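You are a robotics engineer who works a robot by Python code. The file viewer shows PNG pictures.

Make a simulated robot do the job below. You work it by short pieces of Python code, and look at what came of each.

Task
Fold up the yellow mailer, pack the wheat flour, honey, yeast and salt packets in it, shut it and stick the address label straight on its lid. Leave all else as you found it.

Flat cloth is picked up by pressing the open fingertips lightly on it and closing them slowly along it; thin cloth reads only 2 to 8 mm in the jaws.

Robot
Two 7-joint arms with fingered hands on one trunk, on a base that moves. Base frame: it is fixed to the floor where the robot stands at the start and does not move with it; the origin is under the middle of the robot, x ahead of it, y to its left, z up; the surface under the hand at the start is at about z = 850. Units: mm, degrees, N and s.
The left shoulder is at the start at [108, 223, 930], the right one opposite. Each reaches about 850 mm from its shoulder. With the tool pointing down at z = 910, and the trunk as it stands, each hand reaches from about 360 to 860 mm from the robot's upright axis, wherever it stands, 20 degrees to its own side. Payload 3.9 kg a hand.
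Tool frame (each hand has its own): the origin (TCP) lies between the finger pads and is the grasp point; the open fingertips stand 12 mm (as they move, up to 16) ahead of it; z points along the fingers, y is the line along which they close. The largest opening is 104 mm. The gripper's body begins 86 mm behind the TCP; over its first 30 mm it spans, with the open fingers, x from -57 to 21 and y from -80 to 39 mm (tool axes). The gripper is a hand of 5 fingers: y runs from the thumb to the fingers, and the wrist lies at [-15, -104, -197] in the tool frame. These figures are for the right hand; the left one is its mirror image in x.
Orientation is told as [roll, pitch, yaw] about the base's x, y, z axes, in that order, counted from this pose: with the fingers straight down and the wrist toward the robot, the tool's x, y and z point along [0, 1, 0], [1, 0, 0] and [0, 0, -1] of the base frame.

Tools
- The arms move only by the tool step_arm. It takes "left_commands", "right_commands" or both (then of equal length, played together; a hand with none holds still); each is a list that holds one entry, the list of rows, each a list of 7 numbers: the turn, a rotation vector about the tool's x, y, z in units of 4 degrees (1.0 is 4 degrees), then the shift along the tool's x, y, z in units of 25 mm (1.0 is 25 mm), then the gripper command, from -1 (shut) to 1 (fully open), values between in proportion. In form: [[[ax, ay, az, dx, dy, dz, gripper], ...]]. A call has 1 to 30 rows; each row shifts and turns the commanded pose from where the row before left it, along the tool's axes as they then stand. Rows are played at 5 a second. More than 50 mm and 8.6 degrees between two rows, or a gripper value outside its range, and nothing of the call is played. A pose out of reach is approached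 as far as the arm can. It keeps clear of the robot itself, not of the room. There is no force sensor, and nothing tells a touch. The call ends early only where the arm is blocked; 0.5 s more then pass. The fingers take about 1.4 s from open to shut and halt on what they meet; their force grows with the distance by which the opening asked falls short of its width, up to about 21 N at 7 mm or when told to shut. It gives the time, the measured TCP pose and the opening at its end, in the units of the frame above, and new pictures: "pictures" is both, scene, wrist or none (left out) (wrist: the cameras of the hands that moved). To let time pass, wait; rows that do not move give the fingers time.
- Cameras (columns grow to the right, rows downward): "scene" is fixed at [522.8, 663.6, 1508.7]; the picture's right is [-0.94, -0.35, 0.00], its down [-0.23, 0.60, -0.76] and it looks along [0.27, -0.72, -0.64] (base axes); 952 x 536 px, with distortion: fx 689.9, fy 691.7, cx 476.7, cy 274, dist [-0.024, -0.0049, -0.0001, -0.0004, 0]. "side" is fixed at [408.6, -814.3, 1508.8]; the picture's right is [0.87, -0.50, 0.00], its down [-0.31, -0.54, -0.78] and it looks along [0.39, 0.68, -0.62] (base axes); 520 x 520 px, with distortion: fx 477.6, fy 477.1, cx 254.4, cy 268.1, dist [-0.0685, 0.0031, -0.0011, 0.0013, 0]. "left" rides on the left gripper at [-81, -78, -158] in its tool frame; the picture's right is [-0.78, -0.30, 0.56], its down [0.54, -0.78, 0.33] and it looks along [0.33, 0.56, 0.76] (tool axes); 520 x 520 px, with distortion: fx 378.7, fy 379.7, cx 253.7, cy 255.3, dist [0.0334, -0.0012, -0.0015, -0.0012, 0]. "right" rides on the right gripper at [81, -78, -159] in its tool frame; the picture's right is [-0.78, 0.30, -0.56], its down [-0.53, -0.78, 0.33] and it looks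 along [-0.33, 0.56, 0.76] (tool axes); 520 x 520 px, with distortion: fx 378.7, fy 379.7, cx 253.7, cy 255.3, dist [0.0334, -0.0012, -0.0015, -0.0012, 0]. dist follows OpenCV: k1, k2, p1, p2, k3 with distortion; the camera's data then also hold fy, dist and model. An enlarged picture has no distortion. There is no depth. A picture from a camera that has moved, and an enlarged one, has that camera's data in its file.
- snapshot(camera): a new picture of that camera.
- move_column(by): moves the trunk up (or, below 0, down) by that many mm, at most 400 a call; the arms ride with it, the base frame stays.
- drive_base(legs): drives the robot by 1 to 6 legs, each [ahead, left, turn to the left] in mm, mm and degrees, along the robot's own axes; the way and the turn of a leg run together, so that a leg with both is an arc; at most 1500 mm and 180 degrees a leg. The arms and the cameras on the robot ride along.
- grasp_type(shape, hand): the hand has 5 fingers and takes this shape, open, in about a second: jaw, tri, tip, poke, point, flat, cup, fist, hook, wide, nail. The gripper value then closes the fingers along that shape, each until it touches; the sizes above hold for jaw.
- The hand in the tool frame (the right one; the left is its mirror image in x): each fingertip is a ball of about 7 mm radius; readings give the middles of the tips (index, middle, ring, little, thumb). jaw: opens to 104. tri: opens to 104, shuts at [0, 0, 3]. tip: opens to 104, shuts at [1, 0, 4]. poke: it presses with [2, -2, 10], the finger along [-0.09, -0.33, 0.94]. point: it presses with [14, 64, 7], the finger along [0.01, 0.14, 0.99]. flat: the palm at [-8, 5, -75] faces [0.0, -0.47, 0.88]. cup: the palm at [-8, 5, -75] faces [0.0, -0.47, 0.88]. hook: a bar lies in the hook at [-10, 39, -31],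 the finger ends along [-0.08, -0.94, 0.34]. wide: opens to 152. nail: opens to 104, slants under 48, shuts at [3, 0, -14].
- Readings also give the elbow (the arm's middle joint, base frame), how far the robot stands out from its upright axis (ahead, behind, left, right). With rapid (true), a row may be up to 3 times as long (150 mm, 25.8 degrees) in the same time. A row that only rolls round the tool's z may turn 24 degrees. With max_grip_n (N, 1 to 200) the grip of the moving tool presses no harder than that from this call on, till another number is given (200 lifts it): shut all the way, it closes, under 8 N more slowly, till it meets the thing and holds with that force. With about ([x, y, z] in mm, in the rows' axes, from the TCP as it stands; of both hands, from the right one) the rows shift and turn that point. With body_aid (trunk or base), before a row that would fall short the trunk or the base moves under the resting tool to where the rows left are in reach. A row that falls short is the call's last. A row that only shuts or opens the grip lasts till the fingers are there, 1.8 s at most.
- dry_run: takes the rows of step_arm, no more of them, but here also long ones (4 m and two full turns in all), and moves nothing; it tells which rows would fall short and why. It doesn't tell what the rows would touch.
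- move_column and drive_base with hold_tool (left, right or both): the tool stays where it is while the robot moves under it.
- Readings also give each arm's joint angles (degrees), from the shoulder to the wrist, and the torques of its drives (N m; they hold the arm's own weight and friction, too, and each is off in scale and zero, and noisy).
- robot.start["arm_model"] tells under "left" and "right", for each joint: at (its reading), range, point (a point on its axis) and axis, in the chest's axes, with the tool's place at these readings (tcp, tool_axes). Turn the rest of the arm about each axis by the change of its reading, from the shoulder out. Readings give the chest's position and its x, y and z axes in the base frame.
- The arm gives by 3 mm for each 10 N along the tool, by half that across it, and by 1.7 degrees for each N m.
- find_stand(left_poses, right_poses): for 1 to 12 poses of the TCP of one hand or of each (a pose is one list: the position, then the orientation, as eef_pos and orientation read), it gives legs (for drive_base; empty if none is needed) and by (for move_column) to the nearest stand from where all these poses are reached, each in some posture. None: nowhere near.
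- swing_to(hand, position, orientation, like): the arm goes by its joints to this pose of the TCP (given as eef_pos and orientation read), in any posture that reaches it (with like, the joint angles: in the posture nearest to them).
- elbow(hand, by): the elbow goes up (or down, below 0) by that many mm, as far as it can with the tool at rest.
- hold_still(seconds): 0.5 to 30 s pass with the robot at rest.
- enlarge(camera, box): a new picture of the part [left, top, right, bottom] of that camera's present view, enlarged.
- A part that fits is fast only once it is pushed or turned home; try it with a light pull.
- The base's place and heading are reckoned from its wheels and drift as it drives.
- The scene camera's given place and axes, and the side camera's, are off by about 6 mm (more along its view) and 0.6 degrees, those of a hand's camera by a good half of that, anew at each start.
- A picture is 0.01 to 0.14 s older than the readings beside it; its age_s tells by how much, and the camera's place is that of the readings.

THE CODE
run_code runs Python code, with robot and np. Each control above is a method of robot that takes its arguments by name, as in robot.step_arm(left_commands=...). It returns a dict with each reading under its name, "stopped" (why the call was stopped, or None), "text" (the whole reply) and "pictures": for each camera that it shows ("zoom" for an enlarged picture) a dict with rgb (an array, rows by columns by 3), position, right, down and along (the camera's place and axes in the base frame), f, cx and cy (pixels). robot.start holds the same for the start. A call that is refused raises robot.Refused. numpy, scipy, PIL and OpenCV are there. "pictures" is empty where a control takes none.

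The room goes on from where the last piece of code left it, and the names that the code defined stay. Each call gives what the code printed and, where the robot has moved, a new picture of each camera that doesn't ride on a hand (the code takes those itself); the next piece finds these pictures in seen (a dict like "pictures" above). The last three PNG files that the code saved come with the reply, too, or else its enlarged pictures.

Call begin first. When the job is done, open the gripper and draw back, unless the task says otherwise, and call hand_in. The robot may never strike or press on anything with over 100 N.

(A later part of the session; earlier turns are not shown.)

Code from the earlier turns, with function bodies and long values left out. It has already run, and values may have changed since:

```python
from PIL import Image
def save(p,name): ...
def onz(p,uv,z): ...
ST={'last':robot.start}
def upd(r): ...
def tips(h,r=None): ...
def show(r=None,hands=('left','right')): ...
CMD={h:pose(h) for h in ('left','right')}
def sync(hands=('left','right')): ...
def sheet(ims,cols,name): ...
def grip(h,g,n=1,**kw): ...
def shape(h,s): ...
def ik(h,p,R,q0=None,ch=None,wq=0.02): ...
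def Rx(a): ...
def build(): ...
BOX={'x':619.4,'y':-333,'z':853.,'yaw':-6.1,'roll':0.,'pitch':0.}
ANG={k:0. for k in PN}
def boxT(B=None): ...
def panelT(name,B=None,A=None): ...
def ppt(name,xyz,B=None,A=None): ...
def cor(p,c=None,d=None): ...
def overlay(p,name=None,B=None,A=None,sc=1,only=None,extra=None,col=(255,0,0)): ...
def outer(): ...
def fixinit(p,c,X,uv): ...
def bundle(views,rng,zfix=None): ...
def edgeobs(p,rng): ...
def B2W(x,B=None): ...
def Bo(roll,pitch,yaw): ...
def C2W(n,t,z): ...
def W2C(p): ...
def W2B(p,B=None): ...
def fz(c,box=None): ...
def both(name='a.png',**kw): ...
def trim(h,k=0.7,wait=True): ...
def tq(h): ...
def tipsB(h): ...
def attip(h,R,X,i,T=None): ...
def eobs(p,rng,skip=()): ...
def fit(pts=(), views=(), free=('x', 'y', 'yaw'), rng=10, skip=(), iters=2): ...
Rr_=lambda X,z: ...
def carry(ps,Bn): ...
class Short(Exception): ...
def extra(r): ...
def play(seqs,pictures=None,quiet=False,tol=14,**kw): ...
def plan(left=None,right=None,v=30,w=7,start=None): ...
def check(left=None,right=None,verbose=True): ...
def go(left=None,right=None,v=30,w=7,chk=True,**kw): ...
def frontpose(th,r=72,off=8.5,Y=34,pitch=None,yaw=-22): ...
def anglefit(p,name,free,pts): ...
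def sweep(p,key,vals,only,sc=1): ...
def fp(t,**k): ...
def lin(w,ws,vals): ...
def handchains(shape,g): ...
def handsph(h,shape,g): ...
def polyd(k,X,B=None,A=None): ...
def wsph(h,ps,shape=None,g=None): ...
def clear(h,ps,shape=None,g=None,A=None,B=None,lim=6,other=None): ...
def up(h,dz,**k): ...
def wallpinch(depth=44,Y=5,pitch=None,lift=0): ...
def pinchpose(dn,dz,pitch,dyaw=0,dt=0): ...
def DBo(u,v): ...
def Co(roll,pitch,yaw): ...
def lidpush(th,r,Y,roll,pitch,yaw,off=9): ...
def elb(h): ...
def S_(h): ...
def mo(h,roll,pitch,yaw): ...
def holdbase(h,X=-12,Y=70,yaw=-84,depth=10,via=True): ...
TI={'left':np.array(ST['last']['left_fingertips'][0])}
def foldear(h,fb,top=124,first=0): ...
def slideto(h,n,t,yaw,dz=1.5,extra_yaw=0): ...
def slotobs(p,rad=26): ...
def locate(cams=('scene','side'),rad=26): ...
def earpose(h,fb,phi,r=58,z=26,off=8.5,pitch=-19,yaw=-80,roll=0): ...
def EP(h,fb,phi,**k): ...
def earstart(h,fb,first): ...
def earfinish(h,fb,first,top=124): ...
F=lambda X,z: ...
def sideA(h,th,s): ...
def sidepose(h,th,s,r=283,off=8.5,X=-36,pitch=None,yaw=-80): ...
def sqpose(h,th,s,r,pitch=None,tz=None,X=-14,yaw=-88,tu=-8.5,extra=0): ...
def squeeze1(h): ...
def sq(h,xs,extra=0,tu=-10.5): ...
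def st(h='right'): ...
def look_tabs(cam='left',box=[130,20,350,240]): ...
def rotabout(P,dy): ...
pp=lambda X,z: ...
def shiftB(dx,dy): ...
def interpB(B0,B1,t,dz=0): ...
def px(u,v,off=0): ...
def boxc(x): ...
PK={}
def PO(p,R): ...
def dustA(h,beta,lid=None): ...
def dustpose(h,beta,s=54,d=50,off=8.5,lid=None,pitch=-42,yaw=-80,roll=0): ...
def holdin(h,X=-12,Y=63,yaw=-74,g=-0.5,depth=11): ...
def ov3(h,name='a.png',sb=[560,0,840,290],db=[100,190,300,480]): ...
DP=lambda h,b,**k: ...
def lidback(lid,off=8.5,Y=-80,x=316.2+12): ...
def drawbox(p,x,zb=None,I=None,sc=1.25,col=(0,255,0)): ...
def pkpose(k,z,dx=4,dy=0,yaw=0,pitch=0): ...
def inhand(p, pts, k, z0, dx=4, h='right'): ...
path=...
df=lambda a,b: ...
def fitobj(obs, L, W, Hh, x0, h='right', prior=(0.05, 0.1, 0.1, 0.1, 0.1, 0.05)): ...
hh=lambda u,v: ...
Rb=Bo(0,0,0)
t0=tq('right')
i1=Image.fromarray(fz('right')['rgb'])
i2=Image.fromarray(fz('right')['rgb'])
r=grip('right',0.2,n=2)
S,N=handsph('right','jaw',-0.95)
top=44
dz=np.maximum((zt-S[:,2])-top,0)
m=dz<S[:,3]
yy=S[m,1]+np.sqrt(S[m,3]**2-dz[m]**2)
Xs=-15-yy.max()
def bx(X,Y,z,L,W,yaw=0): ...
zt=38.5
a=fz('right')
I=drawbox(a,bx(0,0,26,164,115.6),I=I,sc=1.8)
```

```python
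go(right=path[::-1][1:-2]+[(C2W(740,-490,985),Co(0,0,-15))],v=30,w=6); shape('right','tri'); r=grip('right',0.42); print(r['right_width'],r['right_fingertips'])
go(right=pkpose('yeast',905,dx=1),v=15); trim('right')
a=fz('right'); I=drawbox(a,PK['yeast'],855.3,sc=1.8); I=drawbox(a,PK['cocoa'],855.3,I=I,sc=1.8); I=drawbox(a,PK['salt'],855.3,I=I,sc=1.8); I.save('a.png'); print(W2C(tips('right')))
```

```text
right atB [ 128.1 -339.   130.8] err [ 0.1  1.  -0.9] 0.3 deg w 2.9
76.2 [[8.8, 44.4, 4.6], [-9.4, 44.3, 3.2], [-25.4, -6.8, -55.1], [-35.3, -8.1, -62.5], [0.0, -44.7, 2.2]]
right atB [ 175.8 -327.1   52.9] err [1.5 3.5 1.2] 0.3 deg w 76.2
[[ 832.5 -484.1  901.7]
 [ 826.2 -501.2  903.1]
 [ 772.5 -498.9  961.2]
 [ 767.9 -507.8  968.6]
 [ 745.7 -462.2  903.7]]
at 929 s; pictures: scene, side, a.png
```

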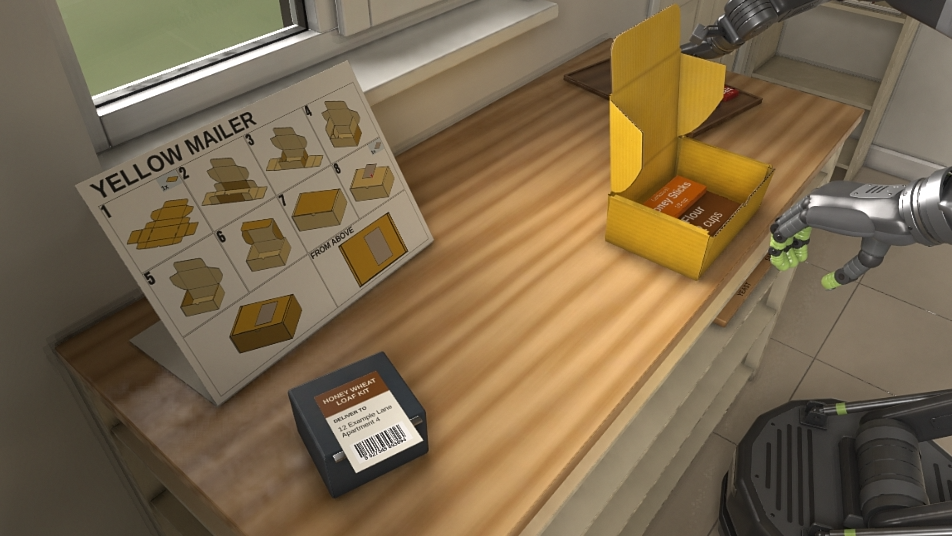

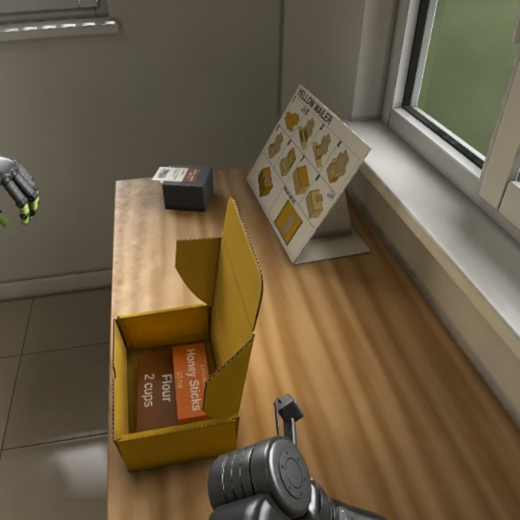

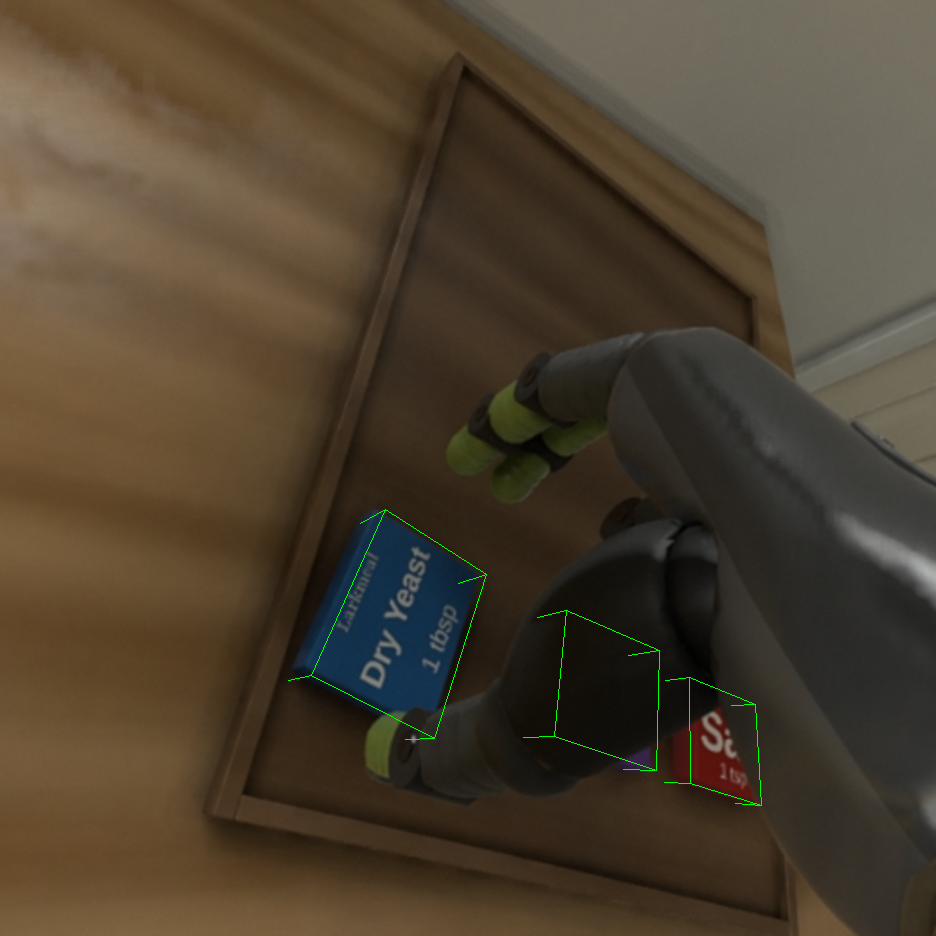

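```python
go(right=pkpose('yeast',880,dx=0),v=8); trim('right'); t0=tq('right'); go(right=pkpose('yeast',869.3,dx=0),v=3); print(W2C(tips('right'))[:,2],tq('right')-t0)
r=grip('right',-0.1,n=4,max_grip_n=8); print(r['right_width'],r['right_fingertips'])
a=fz('right')
go(right=(CMD['right'][0]+[0,0,35],None),v=5); b=fz('right')
r=upd(robot.hold_still(seconds=1)); print(r['right_width'],r['right_fingertips']); c=fz('right')
sheet([Image.fromarray(a['rgb']),Image.fromarray(c['rgb']),df(b,c)],3,'a.png')
pathY=[(C2W(770,-490,970),Co(0,0,-10)),(C2W(640,-440,1000),Co(0,0,40)),(C2W(565,-380,1000),Co(0,0,70)),(C2W(565,-250,995),Co(0,0,80)),(B2W([-30,34,125]),Bo(0,0,85)),(B2W([-27,34,40]),Bo(0,0,85))]
q=None
for ps in pathY:
    q,e,er=ik('right',*ps,q0=q); print(q.round(0),round(e,1),clear('right',ps,'jaw',0.2,lim=12))
print(check(right=pathY))
```

```text
right atB [ 174.  -332.7   27.2] err [-0.1 -1.2  0.5] 0.3 deg w 76.2
right atB [ 175.4 -331.    16.5] err [1.4 0.5 0.5] 0.3 deg w 76.2
[865.3 866.7 924.9 932.3 867.5] [-1.  -0.5 -0.3 -0.1  0.   0.   0.1]
50.2 [[8.9, 31.3, 3.9], [-8.7, 29.5, 4.3], [-24.0, -7.3, -62.2], [-36.0, -6.5, -68.6], [0.3, -36.6, 3.5]]
right atB [ 175.6 -330.4   51.2] err [1.6 1.1 0.2] 0.3 deg w 50.2
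50.2 [[8.9, 31.3, 3.9], [-8.7, 29.5, 4.3], [-25.0, -3.9, -66.5], [-37.5, -5.4, -70.8], [0.3, -36.6, 3.5]]
[107.  61. -98. 108.  61. -83.  79.] 0.0 []
[109.  72. -90. 129.  79. -69.  40.] 0.0 []
[107.  66. -87. 132.  92. -62.  20.] 0.0 []
[104.  41. -87. 118.  88. -59.  21.] 0.0 []
[100.  17. -88.  92.  88. -57.  12.] 0.0 []
[ 92.  17. -92.  92.  79. -51.  13.] 0.0 []
True
at 937 s; pictures: scene, side, a.png
```

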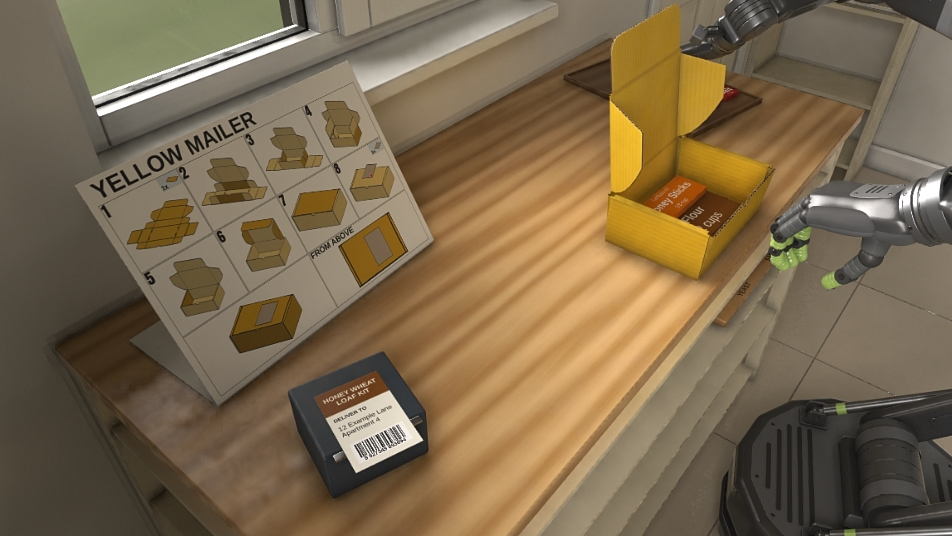

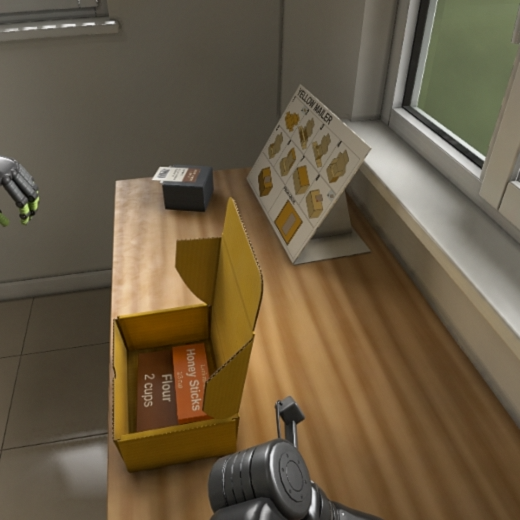

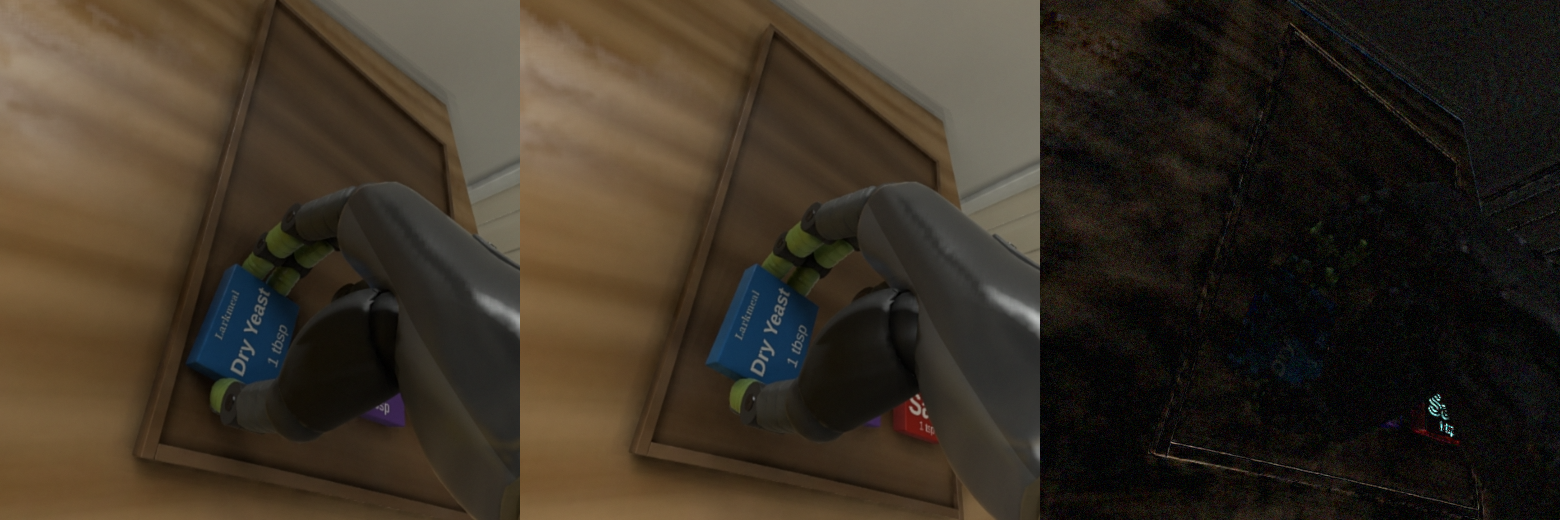

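```python
Ry_=Bo(0,0,91)
print(clear('right',(B2W([-27,36,36]),Ry_),'jaw',0.25,lim=12),clear('right',(B2W([-27,36,125]),Ry_),'jaw',0.25,lim=12))
go(right=pathY[:4]+[(B2W([-30,36,125]),Ry_),(B2W([-27,36,70]),Ry_)],v=24,w=5); trim('right')
i1=drawbox(fz('right'),bx(0,0,23.5,164,115.6),sc=1); t0=tq('right')
go(right=(B2W([-27,36,35.5]),Ry_),v=4); print(tq('right')-t0); i2=Image.fromarray(fz('right')['rgb'])
r=grip('right',0.24,n=2); print(r['right_width'])
go(right=[(B2W([-27,36,60]),Ry_)],v=5); go(right=[(B2W([-30,30,130]),Ry_)],v=15)
sheet([i1,i2,Image.fromarray(fz('right')['rgb'])],3,'a.png')
```

```text
[] []
right atB [-26.5  35.6  71.6] err [ 0.5 -0.4  1.6] 0.4 deg w 50.2
right atB [-25.9  36.9  34.8] err [ 1.1  0.9 -0.7] 0.2 deg w 50.3
[-0.6  0.2 -0.   0.4 -0.1  0.1  0. ]
64.7
right atB [-24.8  37.3  60.4] err [2.2 1.3 0.4] 0.1 deg w 64.7
right atB [-27.7  30.5 130.7] err [2.3 0.5 0.7] 0.2 deg w 64.7
at 952 s; pictures: scene, side, a.png
```

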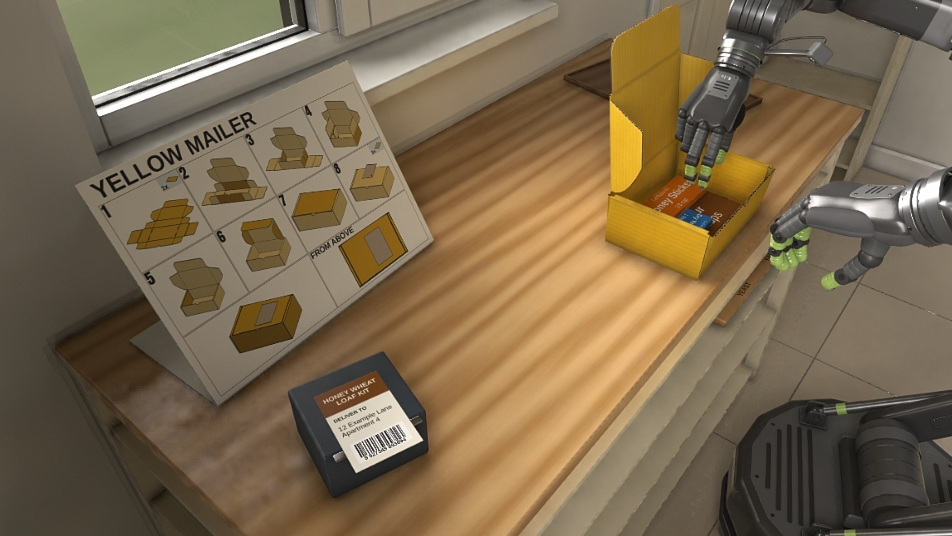

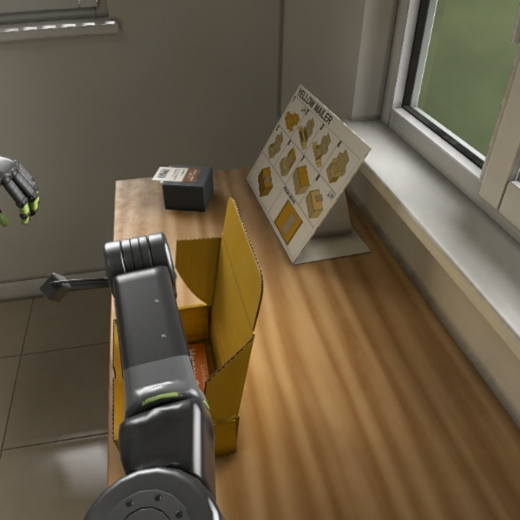

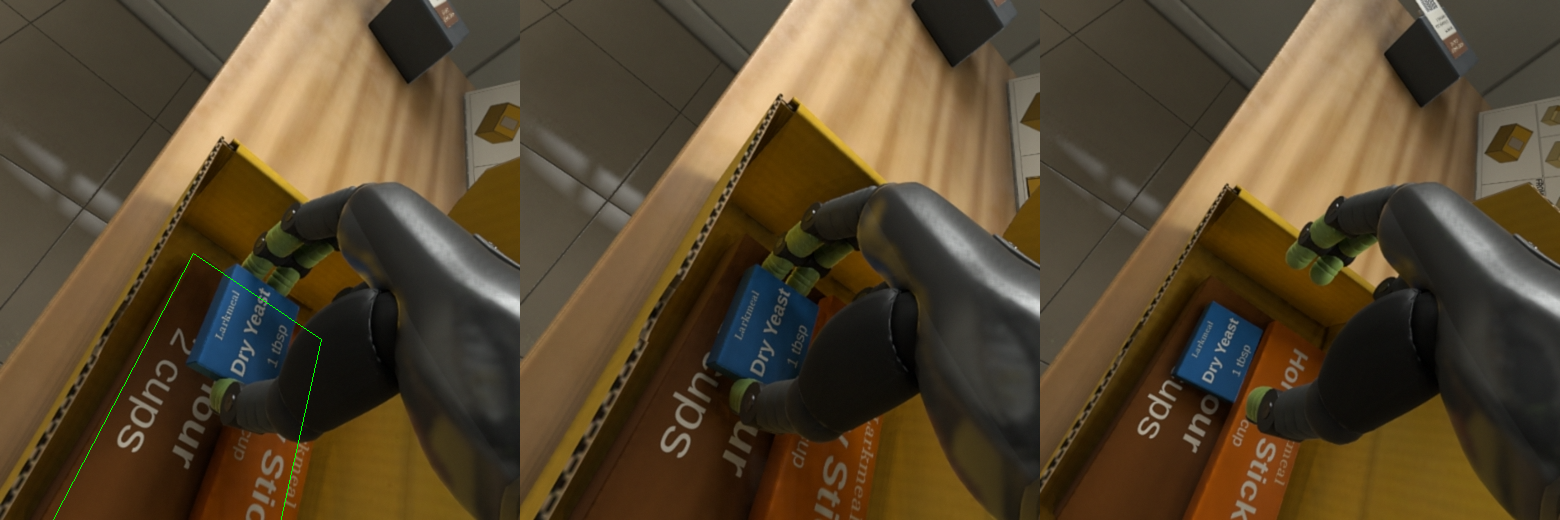

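```python
go(right=pathY[:4][::-1][:3]+[(C2W(735,-600,975),Co(0,0,0),0.14)],v=30,w=6)
go(right=pkpose('salt',900,dx=0),v=15); trim('right')
a=fz('right'); I=drawbox(a,PK['salt'],858,sc=1.8); I=drawbox(a,PK['cocoa'],858,I=I,sc=1.8); I.save('a.png'); print(W2C(tips('right')),PK['salt'])
```

```text
right atB [ 125.9 -450.8  121.8] err [ 2.9 -0.8  0.1] 0.2 deg w 58.8
right atB [ 146.  -488.8   46.7] err [2.  0.9 0. ] 0.2 deg w 58.8
[[ 796.8 -636.4  896.6]
 [ 792.  -653.6  895.5]
 [ 746.5 -662.1  955.2]
 [ 743.3 -674.3  962.1]
 [ 720.6 -632.2  898. ]] [ 756.1 -639.7  867.9  -10.2   43.9   40.6]
at 960 s; pictures: scene, side, a.png
```

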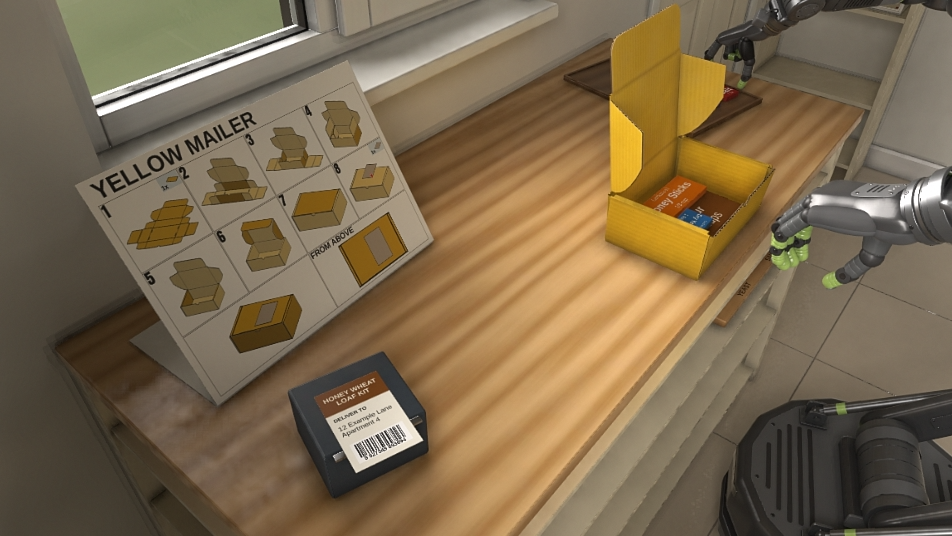

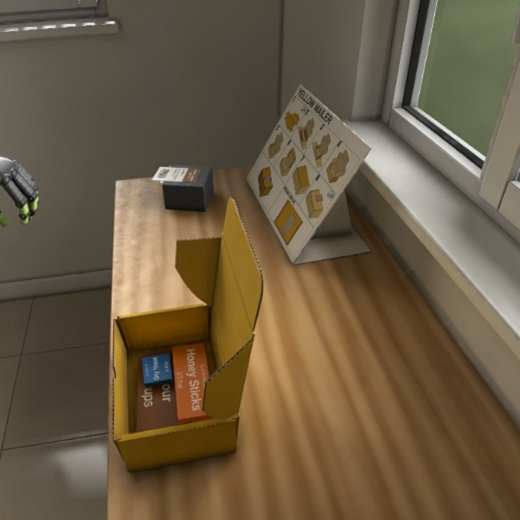

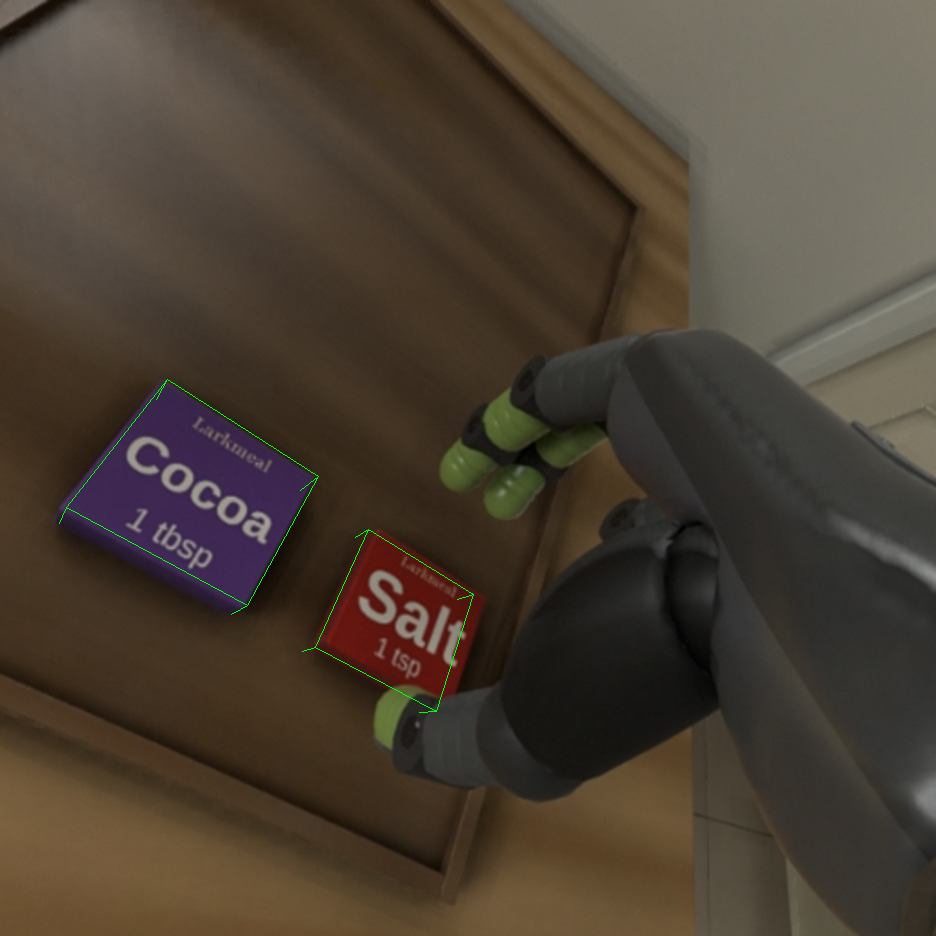

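```python
c=np.array([W2C(onz(a,px(*u),871)) for u in ((381,531),(485,595),(326,643))]); print(c); PK['salt'][:2]=(c[1,:2]+c[2,:2])/2; PK['salt'][2]=871; print(PK['salt'])
go(right=pkpose('salt',880,dx=0),v=8); trim('right'); t0=tq('right'); go(right=pkpose('salt',869,dx=0),v=3); print(W2C(tips('right'))[:,2],tq('right')-t0)
r=grip('right',-0.42,n=4,max_grip_n=7); print(r['right_width'],r['right_fingertips'])
a=fz('right')
go(right=(CMD['right'][0]+[0,0,35],None),v=5); b=fz('right')
r=upd(robot.hold_still(seconds=1)); print(r['right_width'],r['right_fingertips']); c=fz('right')
sheet([Image.fromarray(a['rgb']),Image.fromarray(c['rgb']),df(b,c)],3,'a.png')
Rs=Bo(0,0,88)
print(clear('right',(B2W([-27,-40,35]),Rs),'jaw',-0.05,lim=12),clear('right',(B2W([-30,-40,125]),Rs),'jaw',-0.05,lim=12),clear('right',(B2W([-27,-40,70]),Rs),'jaw',-0.05,lim=12))
```

```text
[[ 779.5 -624.9  871. ]
 [ 772.  -667.7  871. ]
 [ 741.1 -616.2  871. ]]
[ 756.5 -641.9  871.   -10.2   43.9   40.6]
right atB [ 145.8 -491.1   27.1] err [1.3 0.9 0.4] 0.2 deg w 58.8
right atB [ 144.7 -492.2   16.9] err [ 0.2 -0.2  1.2] 0.5 deg w 59.0
[867.2 866.2 925.5 932.4 867.9] [-1.6 -0.6 -0.7 -0.1  0.2 -0.1 -0.1]
34.6 [[9.3, 23.0, 3.8], [-8.3, 23.1, 3.9], [-24.6, -7.2, -60.4], [-35.8, -7.1, -65.9], [-0.4, -27.5, 2.9]]
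right atB [ 145.  -492.5   48.8] err [ 0.5 -0.5 -1.9] 0.4 deg w 34.2
34.2 [[9.3, 23.0, 3.8], [-8.3, 23.1, 3.9], [-24.3, -5.0, -65.1], [-37.4, -4.6, -71.0], [-0.4, -27.5, 2.9]]
[] [] []
at 966 s; pictures: scene, side, a.png
```

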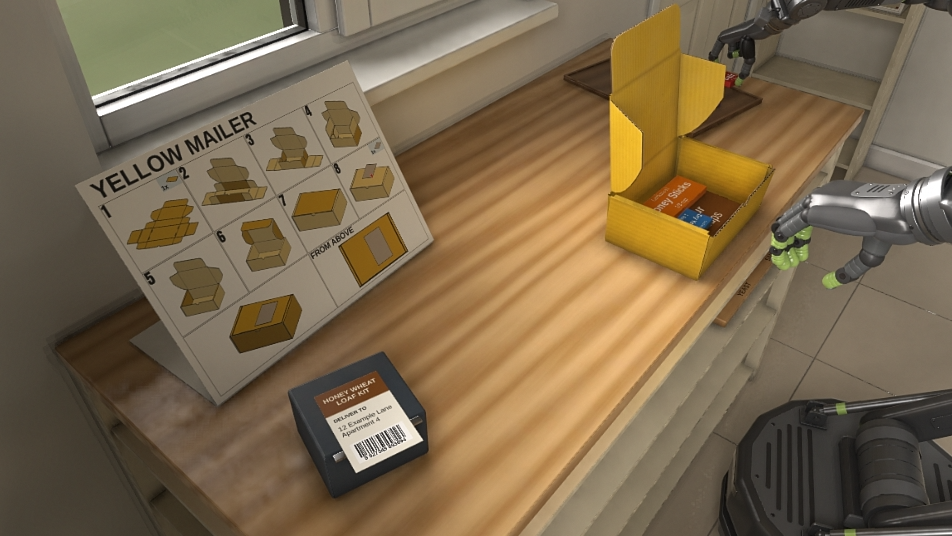

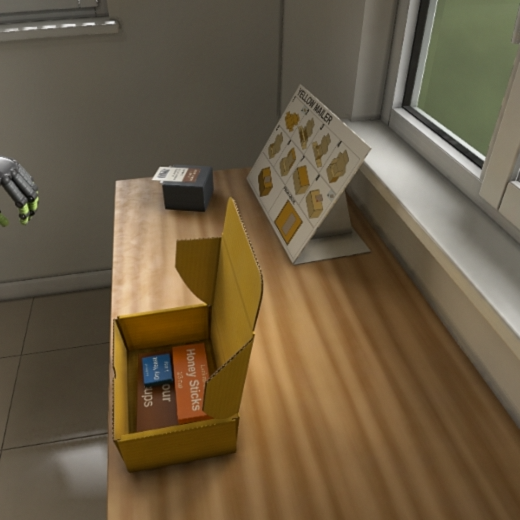

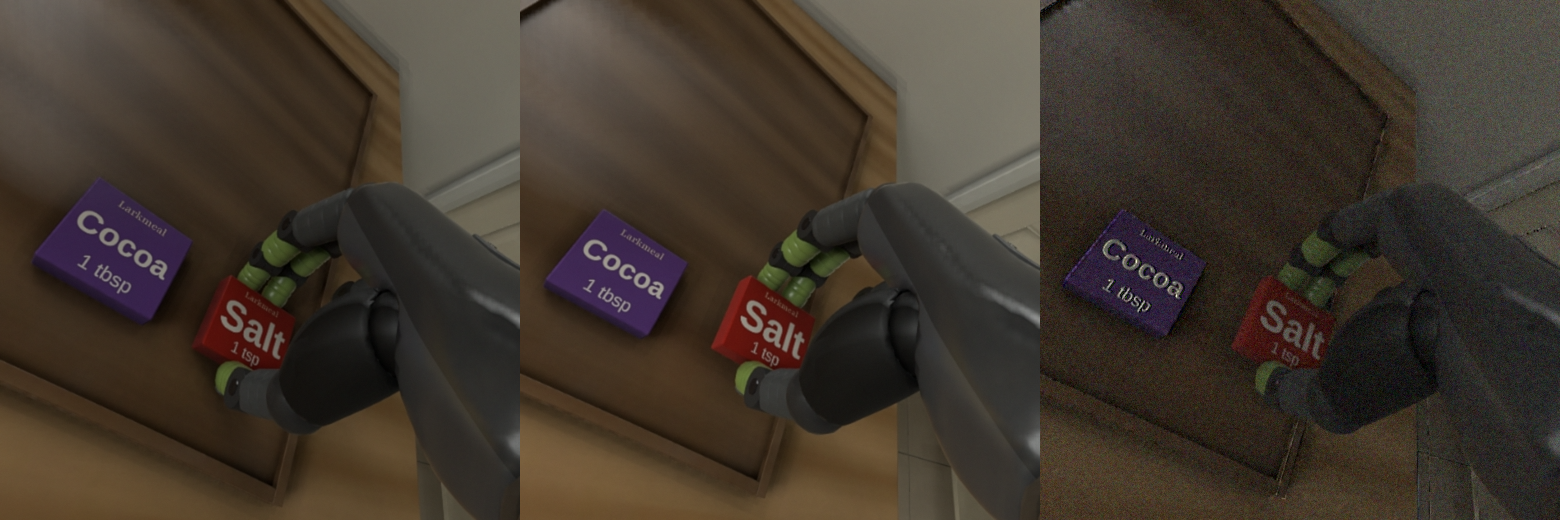

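```python
go(right=[(C2W(740,-610,975),Co(0,0,0))]+pathY[1:4]+[(B2W([-32,-40,125]),Rs),(B2W([-28,-40,70]),Rs)],v=24,w=5); trim('right')
i1=drawbox(fz('right'),bx(0,0,23.5,164,115.6),sc=1); t0=tq('right')
go(right=(B2W([-28,-40,35.3]),Rs),v=4); print(tq('right')-t0); i2=Image.fromarray(fz('right')['rgb'])
r=grip('right',-0.08,n=2); print(r['right_width'])
go(right=[(B2W([-28,-40,60]),Rs)],v=5); go(right=[(B2W([-32,-40,135]),Rs)],v=15)
i3=Image.fromarray(fz('right')['rgb'])
go(right=[(C2W(550,-300,1010),Co(0,-5,70)),(C2W(530,-430,1040),Co(0,-10,50))],v=30,max_grip_n=200)
sheet([i1,i2,i3],3,'a.png'); save(fz('side',[100,300,270,470]),'b.png')
```

```text
right atB [-26.9 -40.4  66.4] err [ 1.1 -0.4 -3.6] 0.4 deg w 34.2
right atB [-27.6 -40.3  34. ] err [ 0.4 -0.3 -1.3] 0.4 deg w 34.2
[-0.6 -0.7 -0.2  0.6 -0.1  0.1  0. ]
48.2
right atB [-27.4 -39.1  59.2] err [ 0.6  0.9 -0.8] 0.4 deg w 48.2
right atB [-33.  -39.6 133.6] err [-1.   0.4 -1.4] 0.4 deg w 48.2
DRY: 7 rows; right hand would fall short: row 6, 7 (row 6: joint 4 at its end (1 is at the shoulder); short by 26.0 mm and 4.0 degrees; the last pose is in reach with the trunk moved by -100.0 mm; with body_aid the robot looks for a place from which the rows are in reach)
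right fingertips at the last pose, as now bent (base frame): [[396.0, -545.0, 1041.0], [406.0, -559.0, 1041.0], [374.0, -599.0, 1092.0], [378.0, -609.0, 1099.0], [348.0, -586.0, 1031.0]]
Traceback (most recent call last):
  File "code155", line 7, in <module>
    go(right=[(C2W(550,-300,1010),Co(0,-5,70)),(C2W(530,-430,1040),Co(0,-10,50))],v=30,max_grip_n=200)
    ~~^^^^^^^^^^^^^^^^^^^^^^^^^^^^^^^^^^^^^^^^^^^^^^^^^^^^^^^^^^^^^^^^^^^^^^^^^^^^^^^^^^^^^^^^^^^^^^^^
  File "code36", line 27, in go
    if chk and not check(left,right): raise Short()
                                      ^^^^^^^^^^^^^
Short
at 982 s; pictures: scene, side
```

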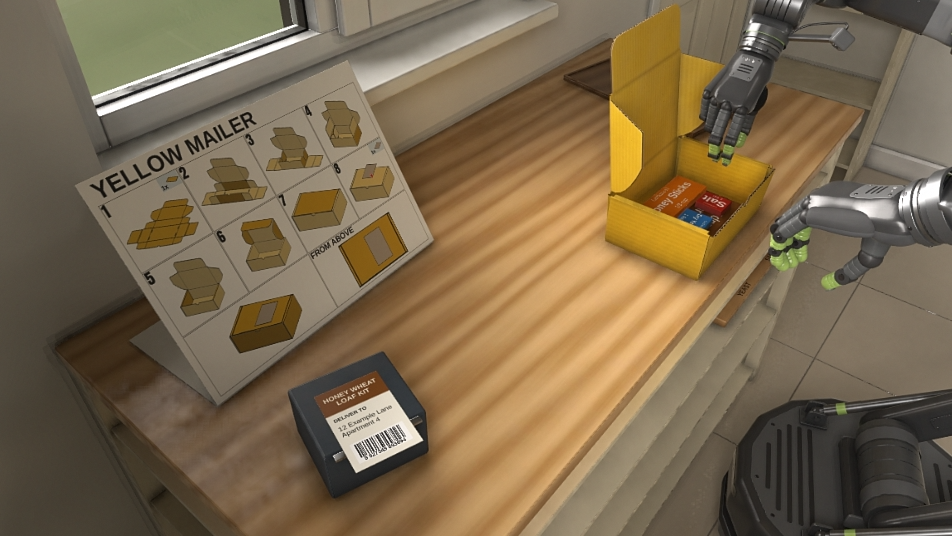

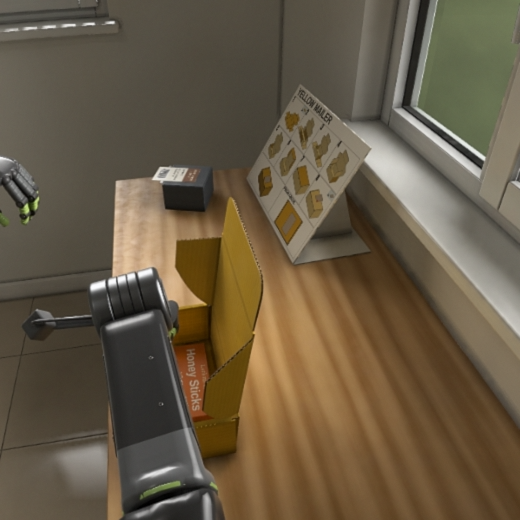

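```python
go(right=[(C2W(530,-270,1030),Co(0,0,75))],v=30,max_grip_n=200)
r=upd(robot.drive_base(legs=[[-40,0,0],[0,0,-20],[-15,224,0]])); sync(); show(); print(W2C(np.r_[r['robot x, y, heading'][:2],0]))
go(right=(C2W(470,-400,1060),Co(0,-10,40)),left=(C2W(470,100,1060),Co(0,-10,-40)))
ov3('right'); save(fz('side',[100,300,270,470]),'b.png'); overlay(fz('left'),'c.png')
```

```text
right atB [ -82.6 -119.3  176.4] err [-0.6  0.7 -0.3] 0.2 deg w 48.2
t 987.3 stopped: None base [65.8, -178.7, -17.7] chest [60.2, -176.5, 1126.9]
  left [523.6, 86.3, 1059.4] [-0.2, -10.0, -52.6] w 28.9 jaw q [110.1, 102.5, -80.2, 118.5, 113.0, -68.3, -17.0] elb [215.2, 345.6, 1112.6]
  right [406.8, -326.6, 1029.2] [0.0, 0.2, 37.5] w 48.2 tri q [108.1, 42.4, -82.9, 126.4, 88.0, -65.3, 33.8] elb [199.7, -674.0, 1188.0]
[ 116.8 -150.4    0. ]
left atB [-142.3  247.6  205.2] err [-0.3 -2.4 -1.5] 0.2 deg w 28.9
right atB [-142.4 -251.4  204.8] err [-0.4 -1.4 -1.9] 0.4 deg w 48.2
at 990 s; pictures: scene, side, a.png, b.png, c.png
```

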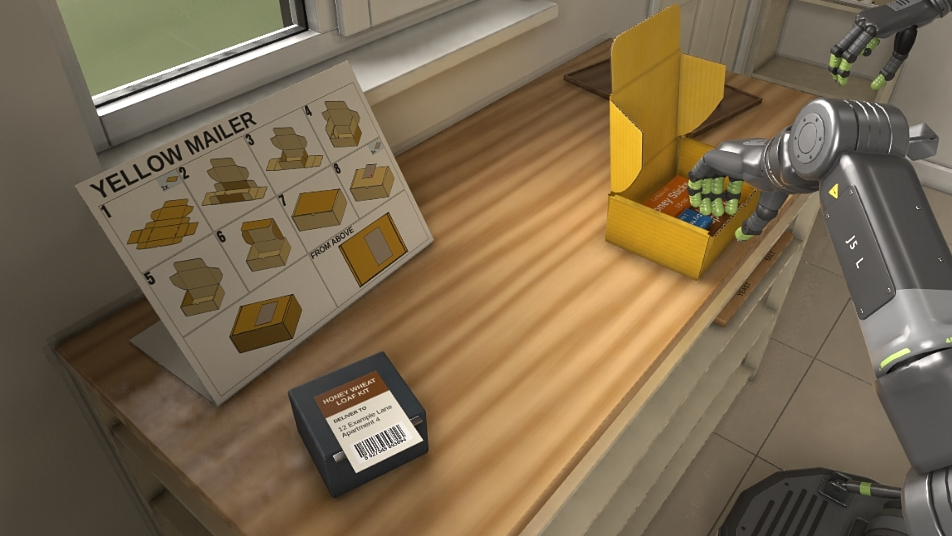

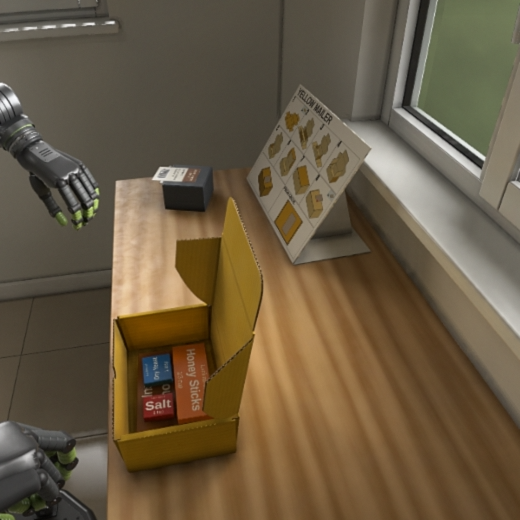

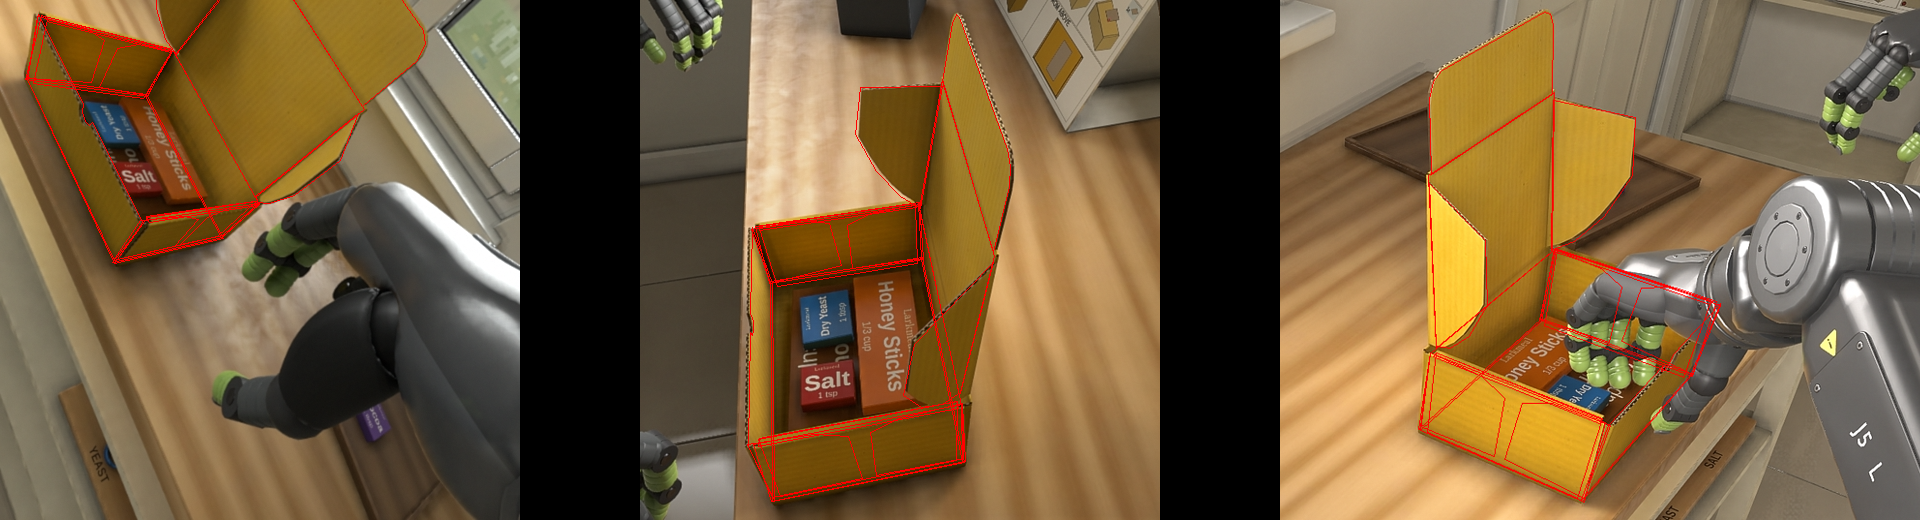

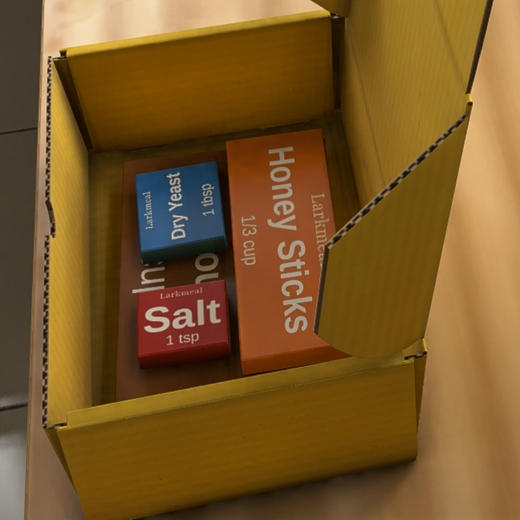

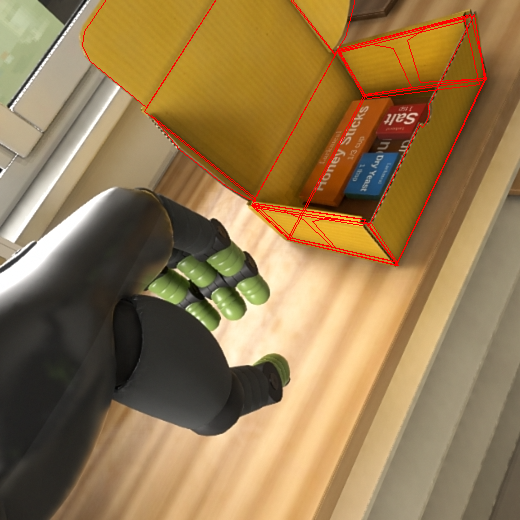

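```python
save(fz('scene',[160,150,440,370]),'a.png'); save(fz('scene',[270,340,450,500]),'b.png'); save(fz('side',[145,150,225,230]),'c.png')
```

```text
at 990 s; pictures: a.png, b.png, c.png
```

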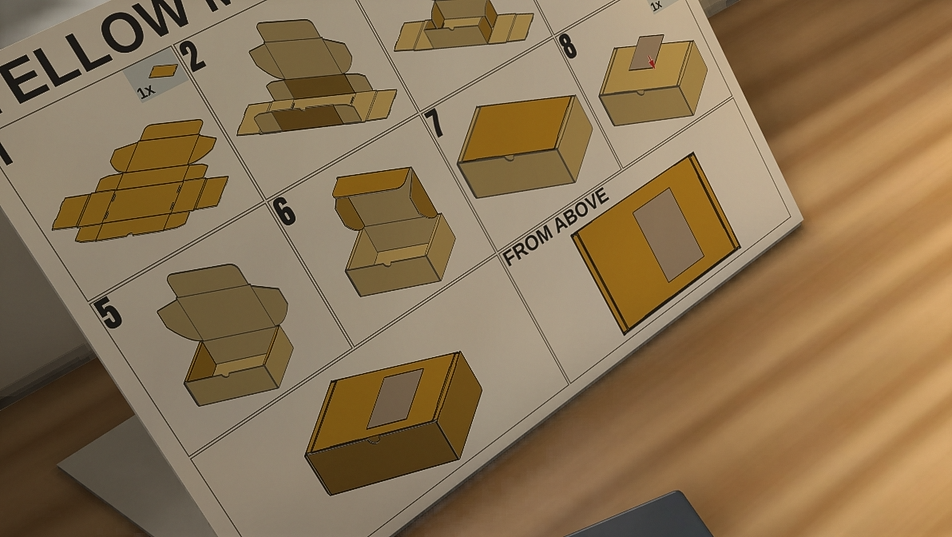

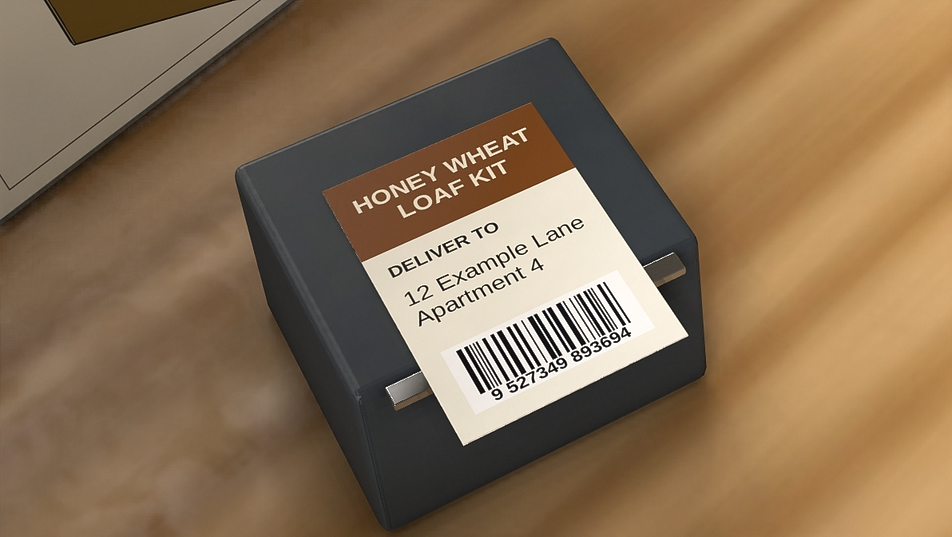

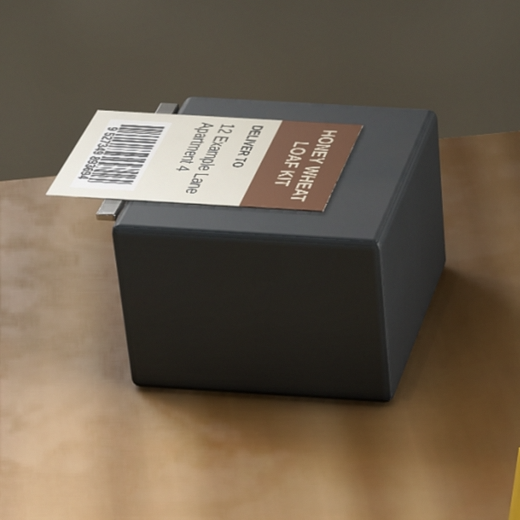

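```python
shape('left','point'); shape('right','point'); upd(robot.hold_still(seconds=1))
print(ST['last']['left_fingertips'],ST['last']['right_fingertips'])
TI['left']=np.array([-14,64.5,0.]); TI['right']=np.array([13.7,64,0.])
def tuckpose(h,phi,lid,r=58,Y=-88,off=8.5,pitch=-25,yaw=-70,roll=0):
    A={**ANG,'lid':lid,'tuck':phi}; return attip(h,mo(h,roll,pitch,yaw),ppt('tuck',(316.19+r,Y,-1.5-off),None,A),0,TI[h]),A
def proppose(h,lid,s=133,Y=-45,off=8.5,pitch=-72,yaw=-15):
    A={**ANG,'lid':lid}; return attip(h,mo(h,0,pitch,yaw),ppt('lid',(162.07+s,Y,-1.5+off),None,A),0,TI[h])
sp=proppose('left',5); print(ik('left',*sp)); oth=wsph('left',sp,'point',1)
for phi in (0,50,98): print(phi,clear('left',sp,'point',1,A={**ANG,'lid':5,'tuck':phi},lim=9))
q=None
for phi,lid,kw in ((0,-10,dict(r=110,off=22)),(0,-10,dict(off=22)),(0,-10,{}),(8,5,{}),(25,5,{}),(50,5,{}),(75,5,{}),(98,5,{})):
    ps,A=tuckpose('right',phi,lid,**kw); q,e,er=ik('right',*ps,q0=q); print(phi,lid,q.round(0),round(e,1),clear('right',ps,'point',1,A=A,other=oth,lim=9))
```

```text
[[-13.7, 63.4, -0.6], [10.0, -6.4, -57.6], [25.7, -9.0, -61.9], [37.0, -10.3, -67.1], [-18.1, 31.1, -27.4]] [[14.3, 63.1, 0.2], [-10.4, -7.0, -58.0], [-25.3, -9.0, -63.2], [-36.9, -9.9, -66.8], [17.9, 31.0, -26.5]]
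(array([ 69.4,  26.1, -90.8, 113.1, -46.1, -74.4,  97.7]), np.float64(0.015678733055007176), np.float64(0.015362432629683795))
0 ['index3-lid(in) 0']
50 ['index3-lid(in) 0']
98 ['index3-lid(in) 0', 'index1-tuck(in) 0', 'index2-tuck(in) 1', 'index3-tuck(in) 4', 'middle1-tuck(in) 4', 'palm-tuck(in) 9', 'ring1-tuck(in) 5']
0 -10 [102.  27. -60.  44. 118. -78. -50.] 0.0 []
0 -10 [ 94.  32. -57.  55. 116. -73. -48.] 0.0 ['index2-tuck(out) 7', 'index3-tuck(out) 8']
0 -10 [ 92.  34. -55.  60. 115. -73. -45.] 0.0 ['index2-tuck(out) -5', 'index3-tuck(out) -5']
8 5 [ 88.  44. -53.  81. 114. -69. -34.] 0.0 ['index2-tuck(out) 1', 'index3-tuck(out) 1']
25 5 [ 86.  46. -51.  86. 113. -69. -32.] 0.0 ['index2-tuck(out) 6', 'index3-tuck(out) 1']
50 5 [ 83.  49. -49.  92. 113. -67. -30.] 0.0 ['index3-tuck(out) 2']
75 5 [ 78.  51. -48.  97. 112. -64. -29.] 0.0 ['index3-tuck(out) 2']
98 5 [ 74.  52. -47.  99. 111. -63. -30.] 0.0 ['index3-tuck(out) 2']
at 994 s; pictures: scene, side
```

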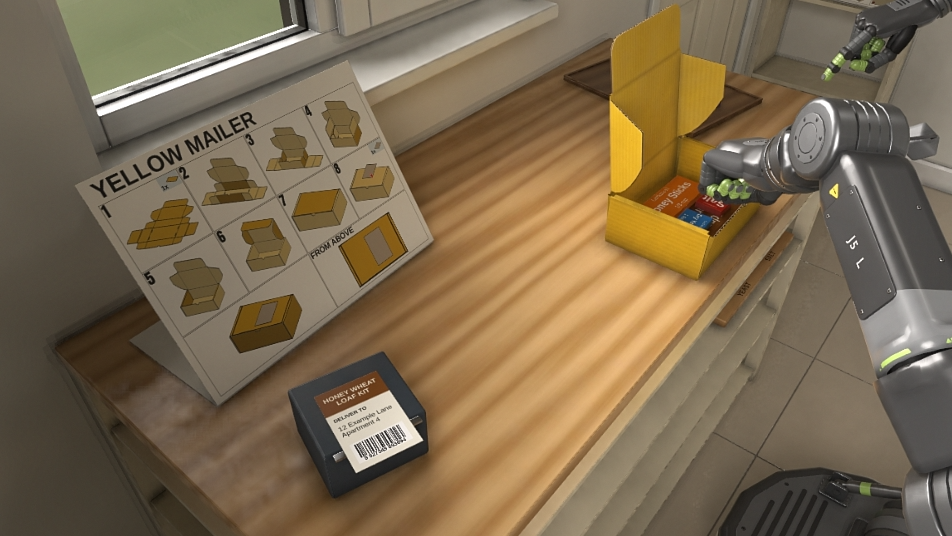

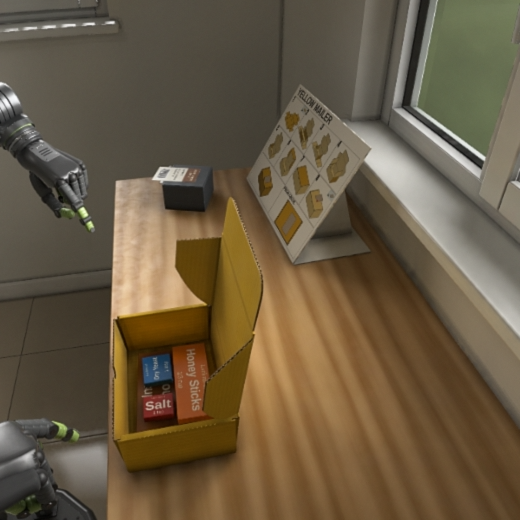

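```python
sp=proppose('left',5,s=131,pitch=-77); back=boxT()[0]@[-1,0,0]
tp=lambda *a_,**k_: tuckpose('right',*a_,**k_)[0]
r0=tp(0,-10,r=108,off=26)
Lw=[(B2W([-130,150,180]),mo('left',0,-40,-25)),(sp[0]+back*110+[0,0,10],sp[1]),(sp[0]+back*30,sp[1])]
Rw_=[(B2W([-60,-260,290]),mo('right',0,-20,-60)),(r0[0]+boxT()[0]@[-20,-70,10],r0[1]),r0]
for l_,r_ in zip(Lw,Rw_): print(clear('left',l_,'point',1,lim=12),clear('right',r_,'point',1,lim=12,other=wsph('left',l_,'point',1)))
go(left=Lw,right=Rw_); trim('left'); trim('right',wait=False)
ov3('right'); show()
```

```text
[] []
[] []
[] []
DRY: 13 rows; left hand would fall short: row 2, 3, 4, 5, 6, 7, 8, 9, 10 (row 2: joint 4 at its end (1 is at the shoulder); short by 7.0 mm and 2.0 degrees; another posture of the arm reaches the last pose; with body_aid the robot looks for a place from which the rows are in reach)
left fingertips at the last pose, as now bent (base frame): [[556.0, -383.0, 1062.0], [508.0, -323.0, 1007.0], [512.0, -308.0, 1006.0], [514.0, -295.0, 1006.0], [525.0, -368.0, 1037.0]]
right fingertips at the last pose, as now bent (base frame): [[659.0, -462.0, 1186.0], [624.0, -546.0, 1209.0], [634.0, -558.0, 1213.0], [642.0, 
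Traceback (most recent call last):
  File "code159", line 7, in <module>
    go(left=Lw,right=Rw_); trim('left'); trim('right',wait=False)
    ~~^^^^^^^^^^^^^^^^^^^
  File "code36", line 27, in go
    if chk and not check(left,right): raise Short()
                                      ^^^^^^^^^^^^^
Short
at 994 s; pictures: scene, side
```

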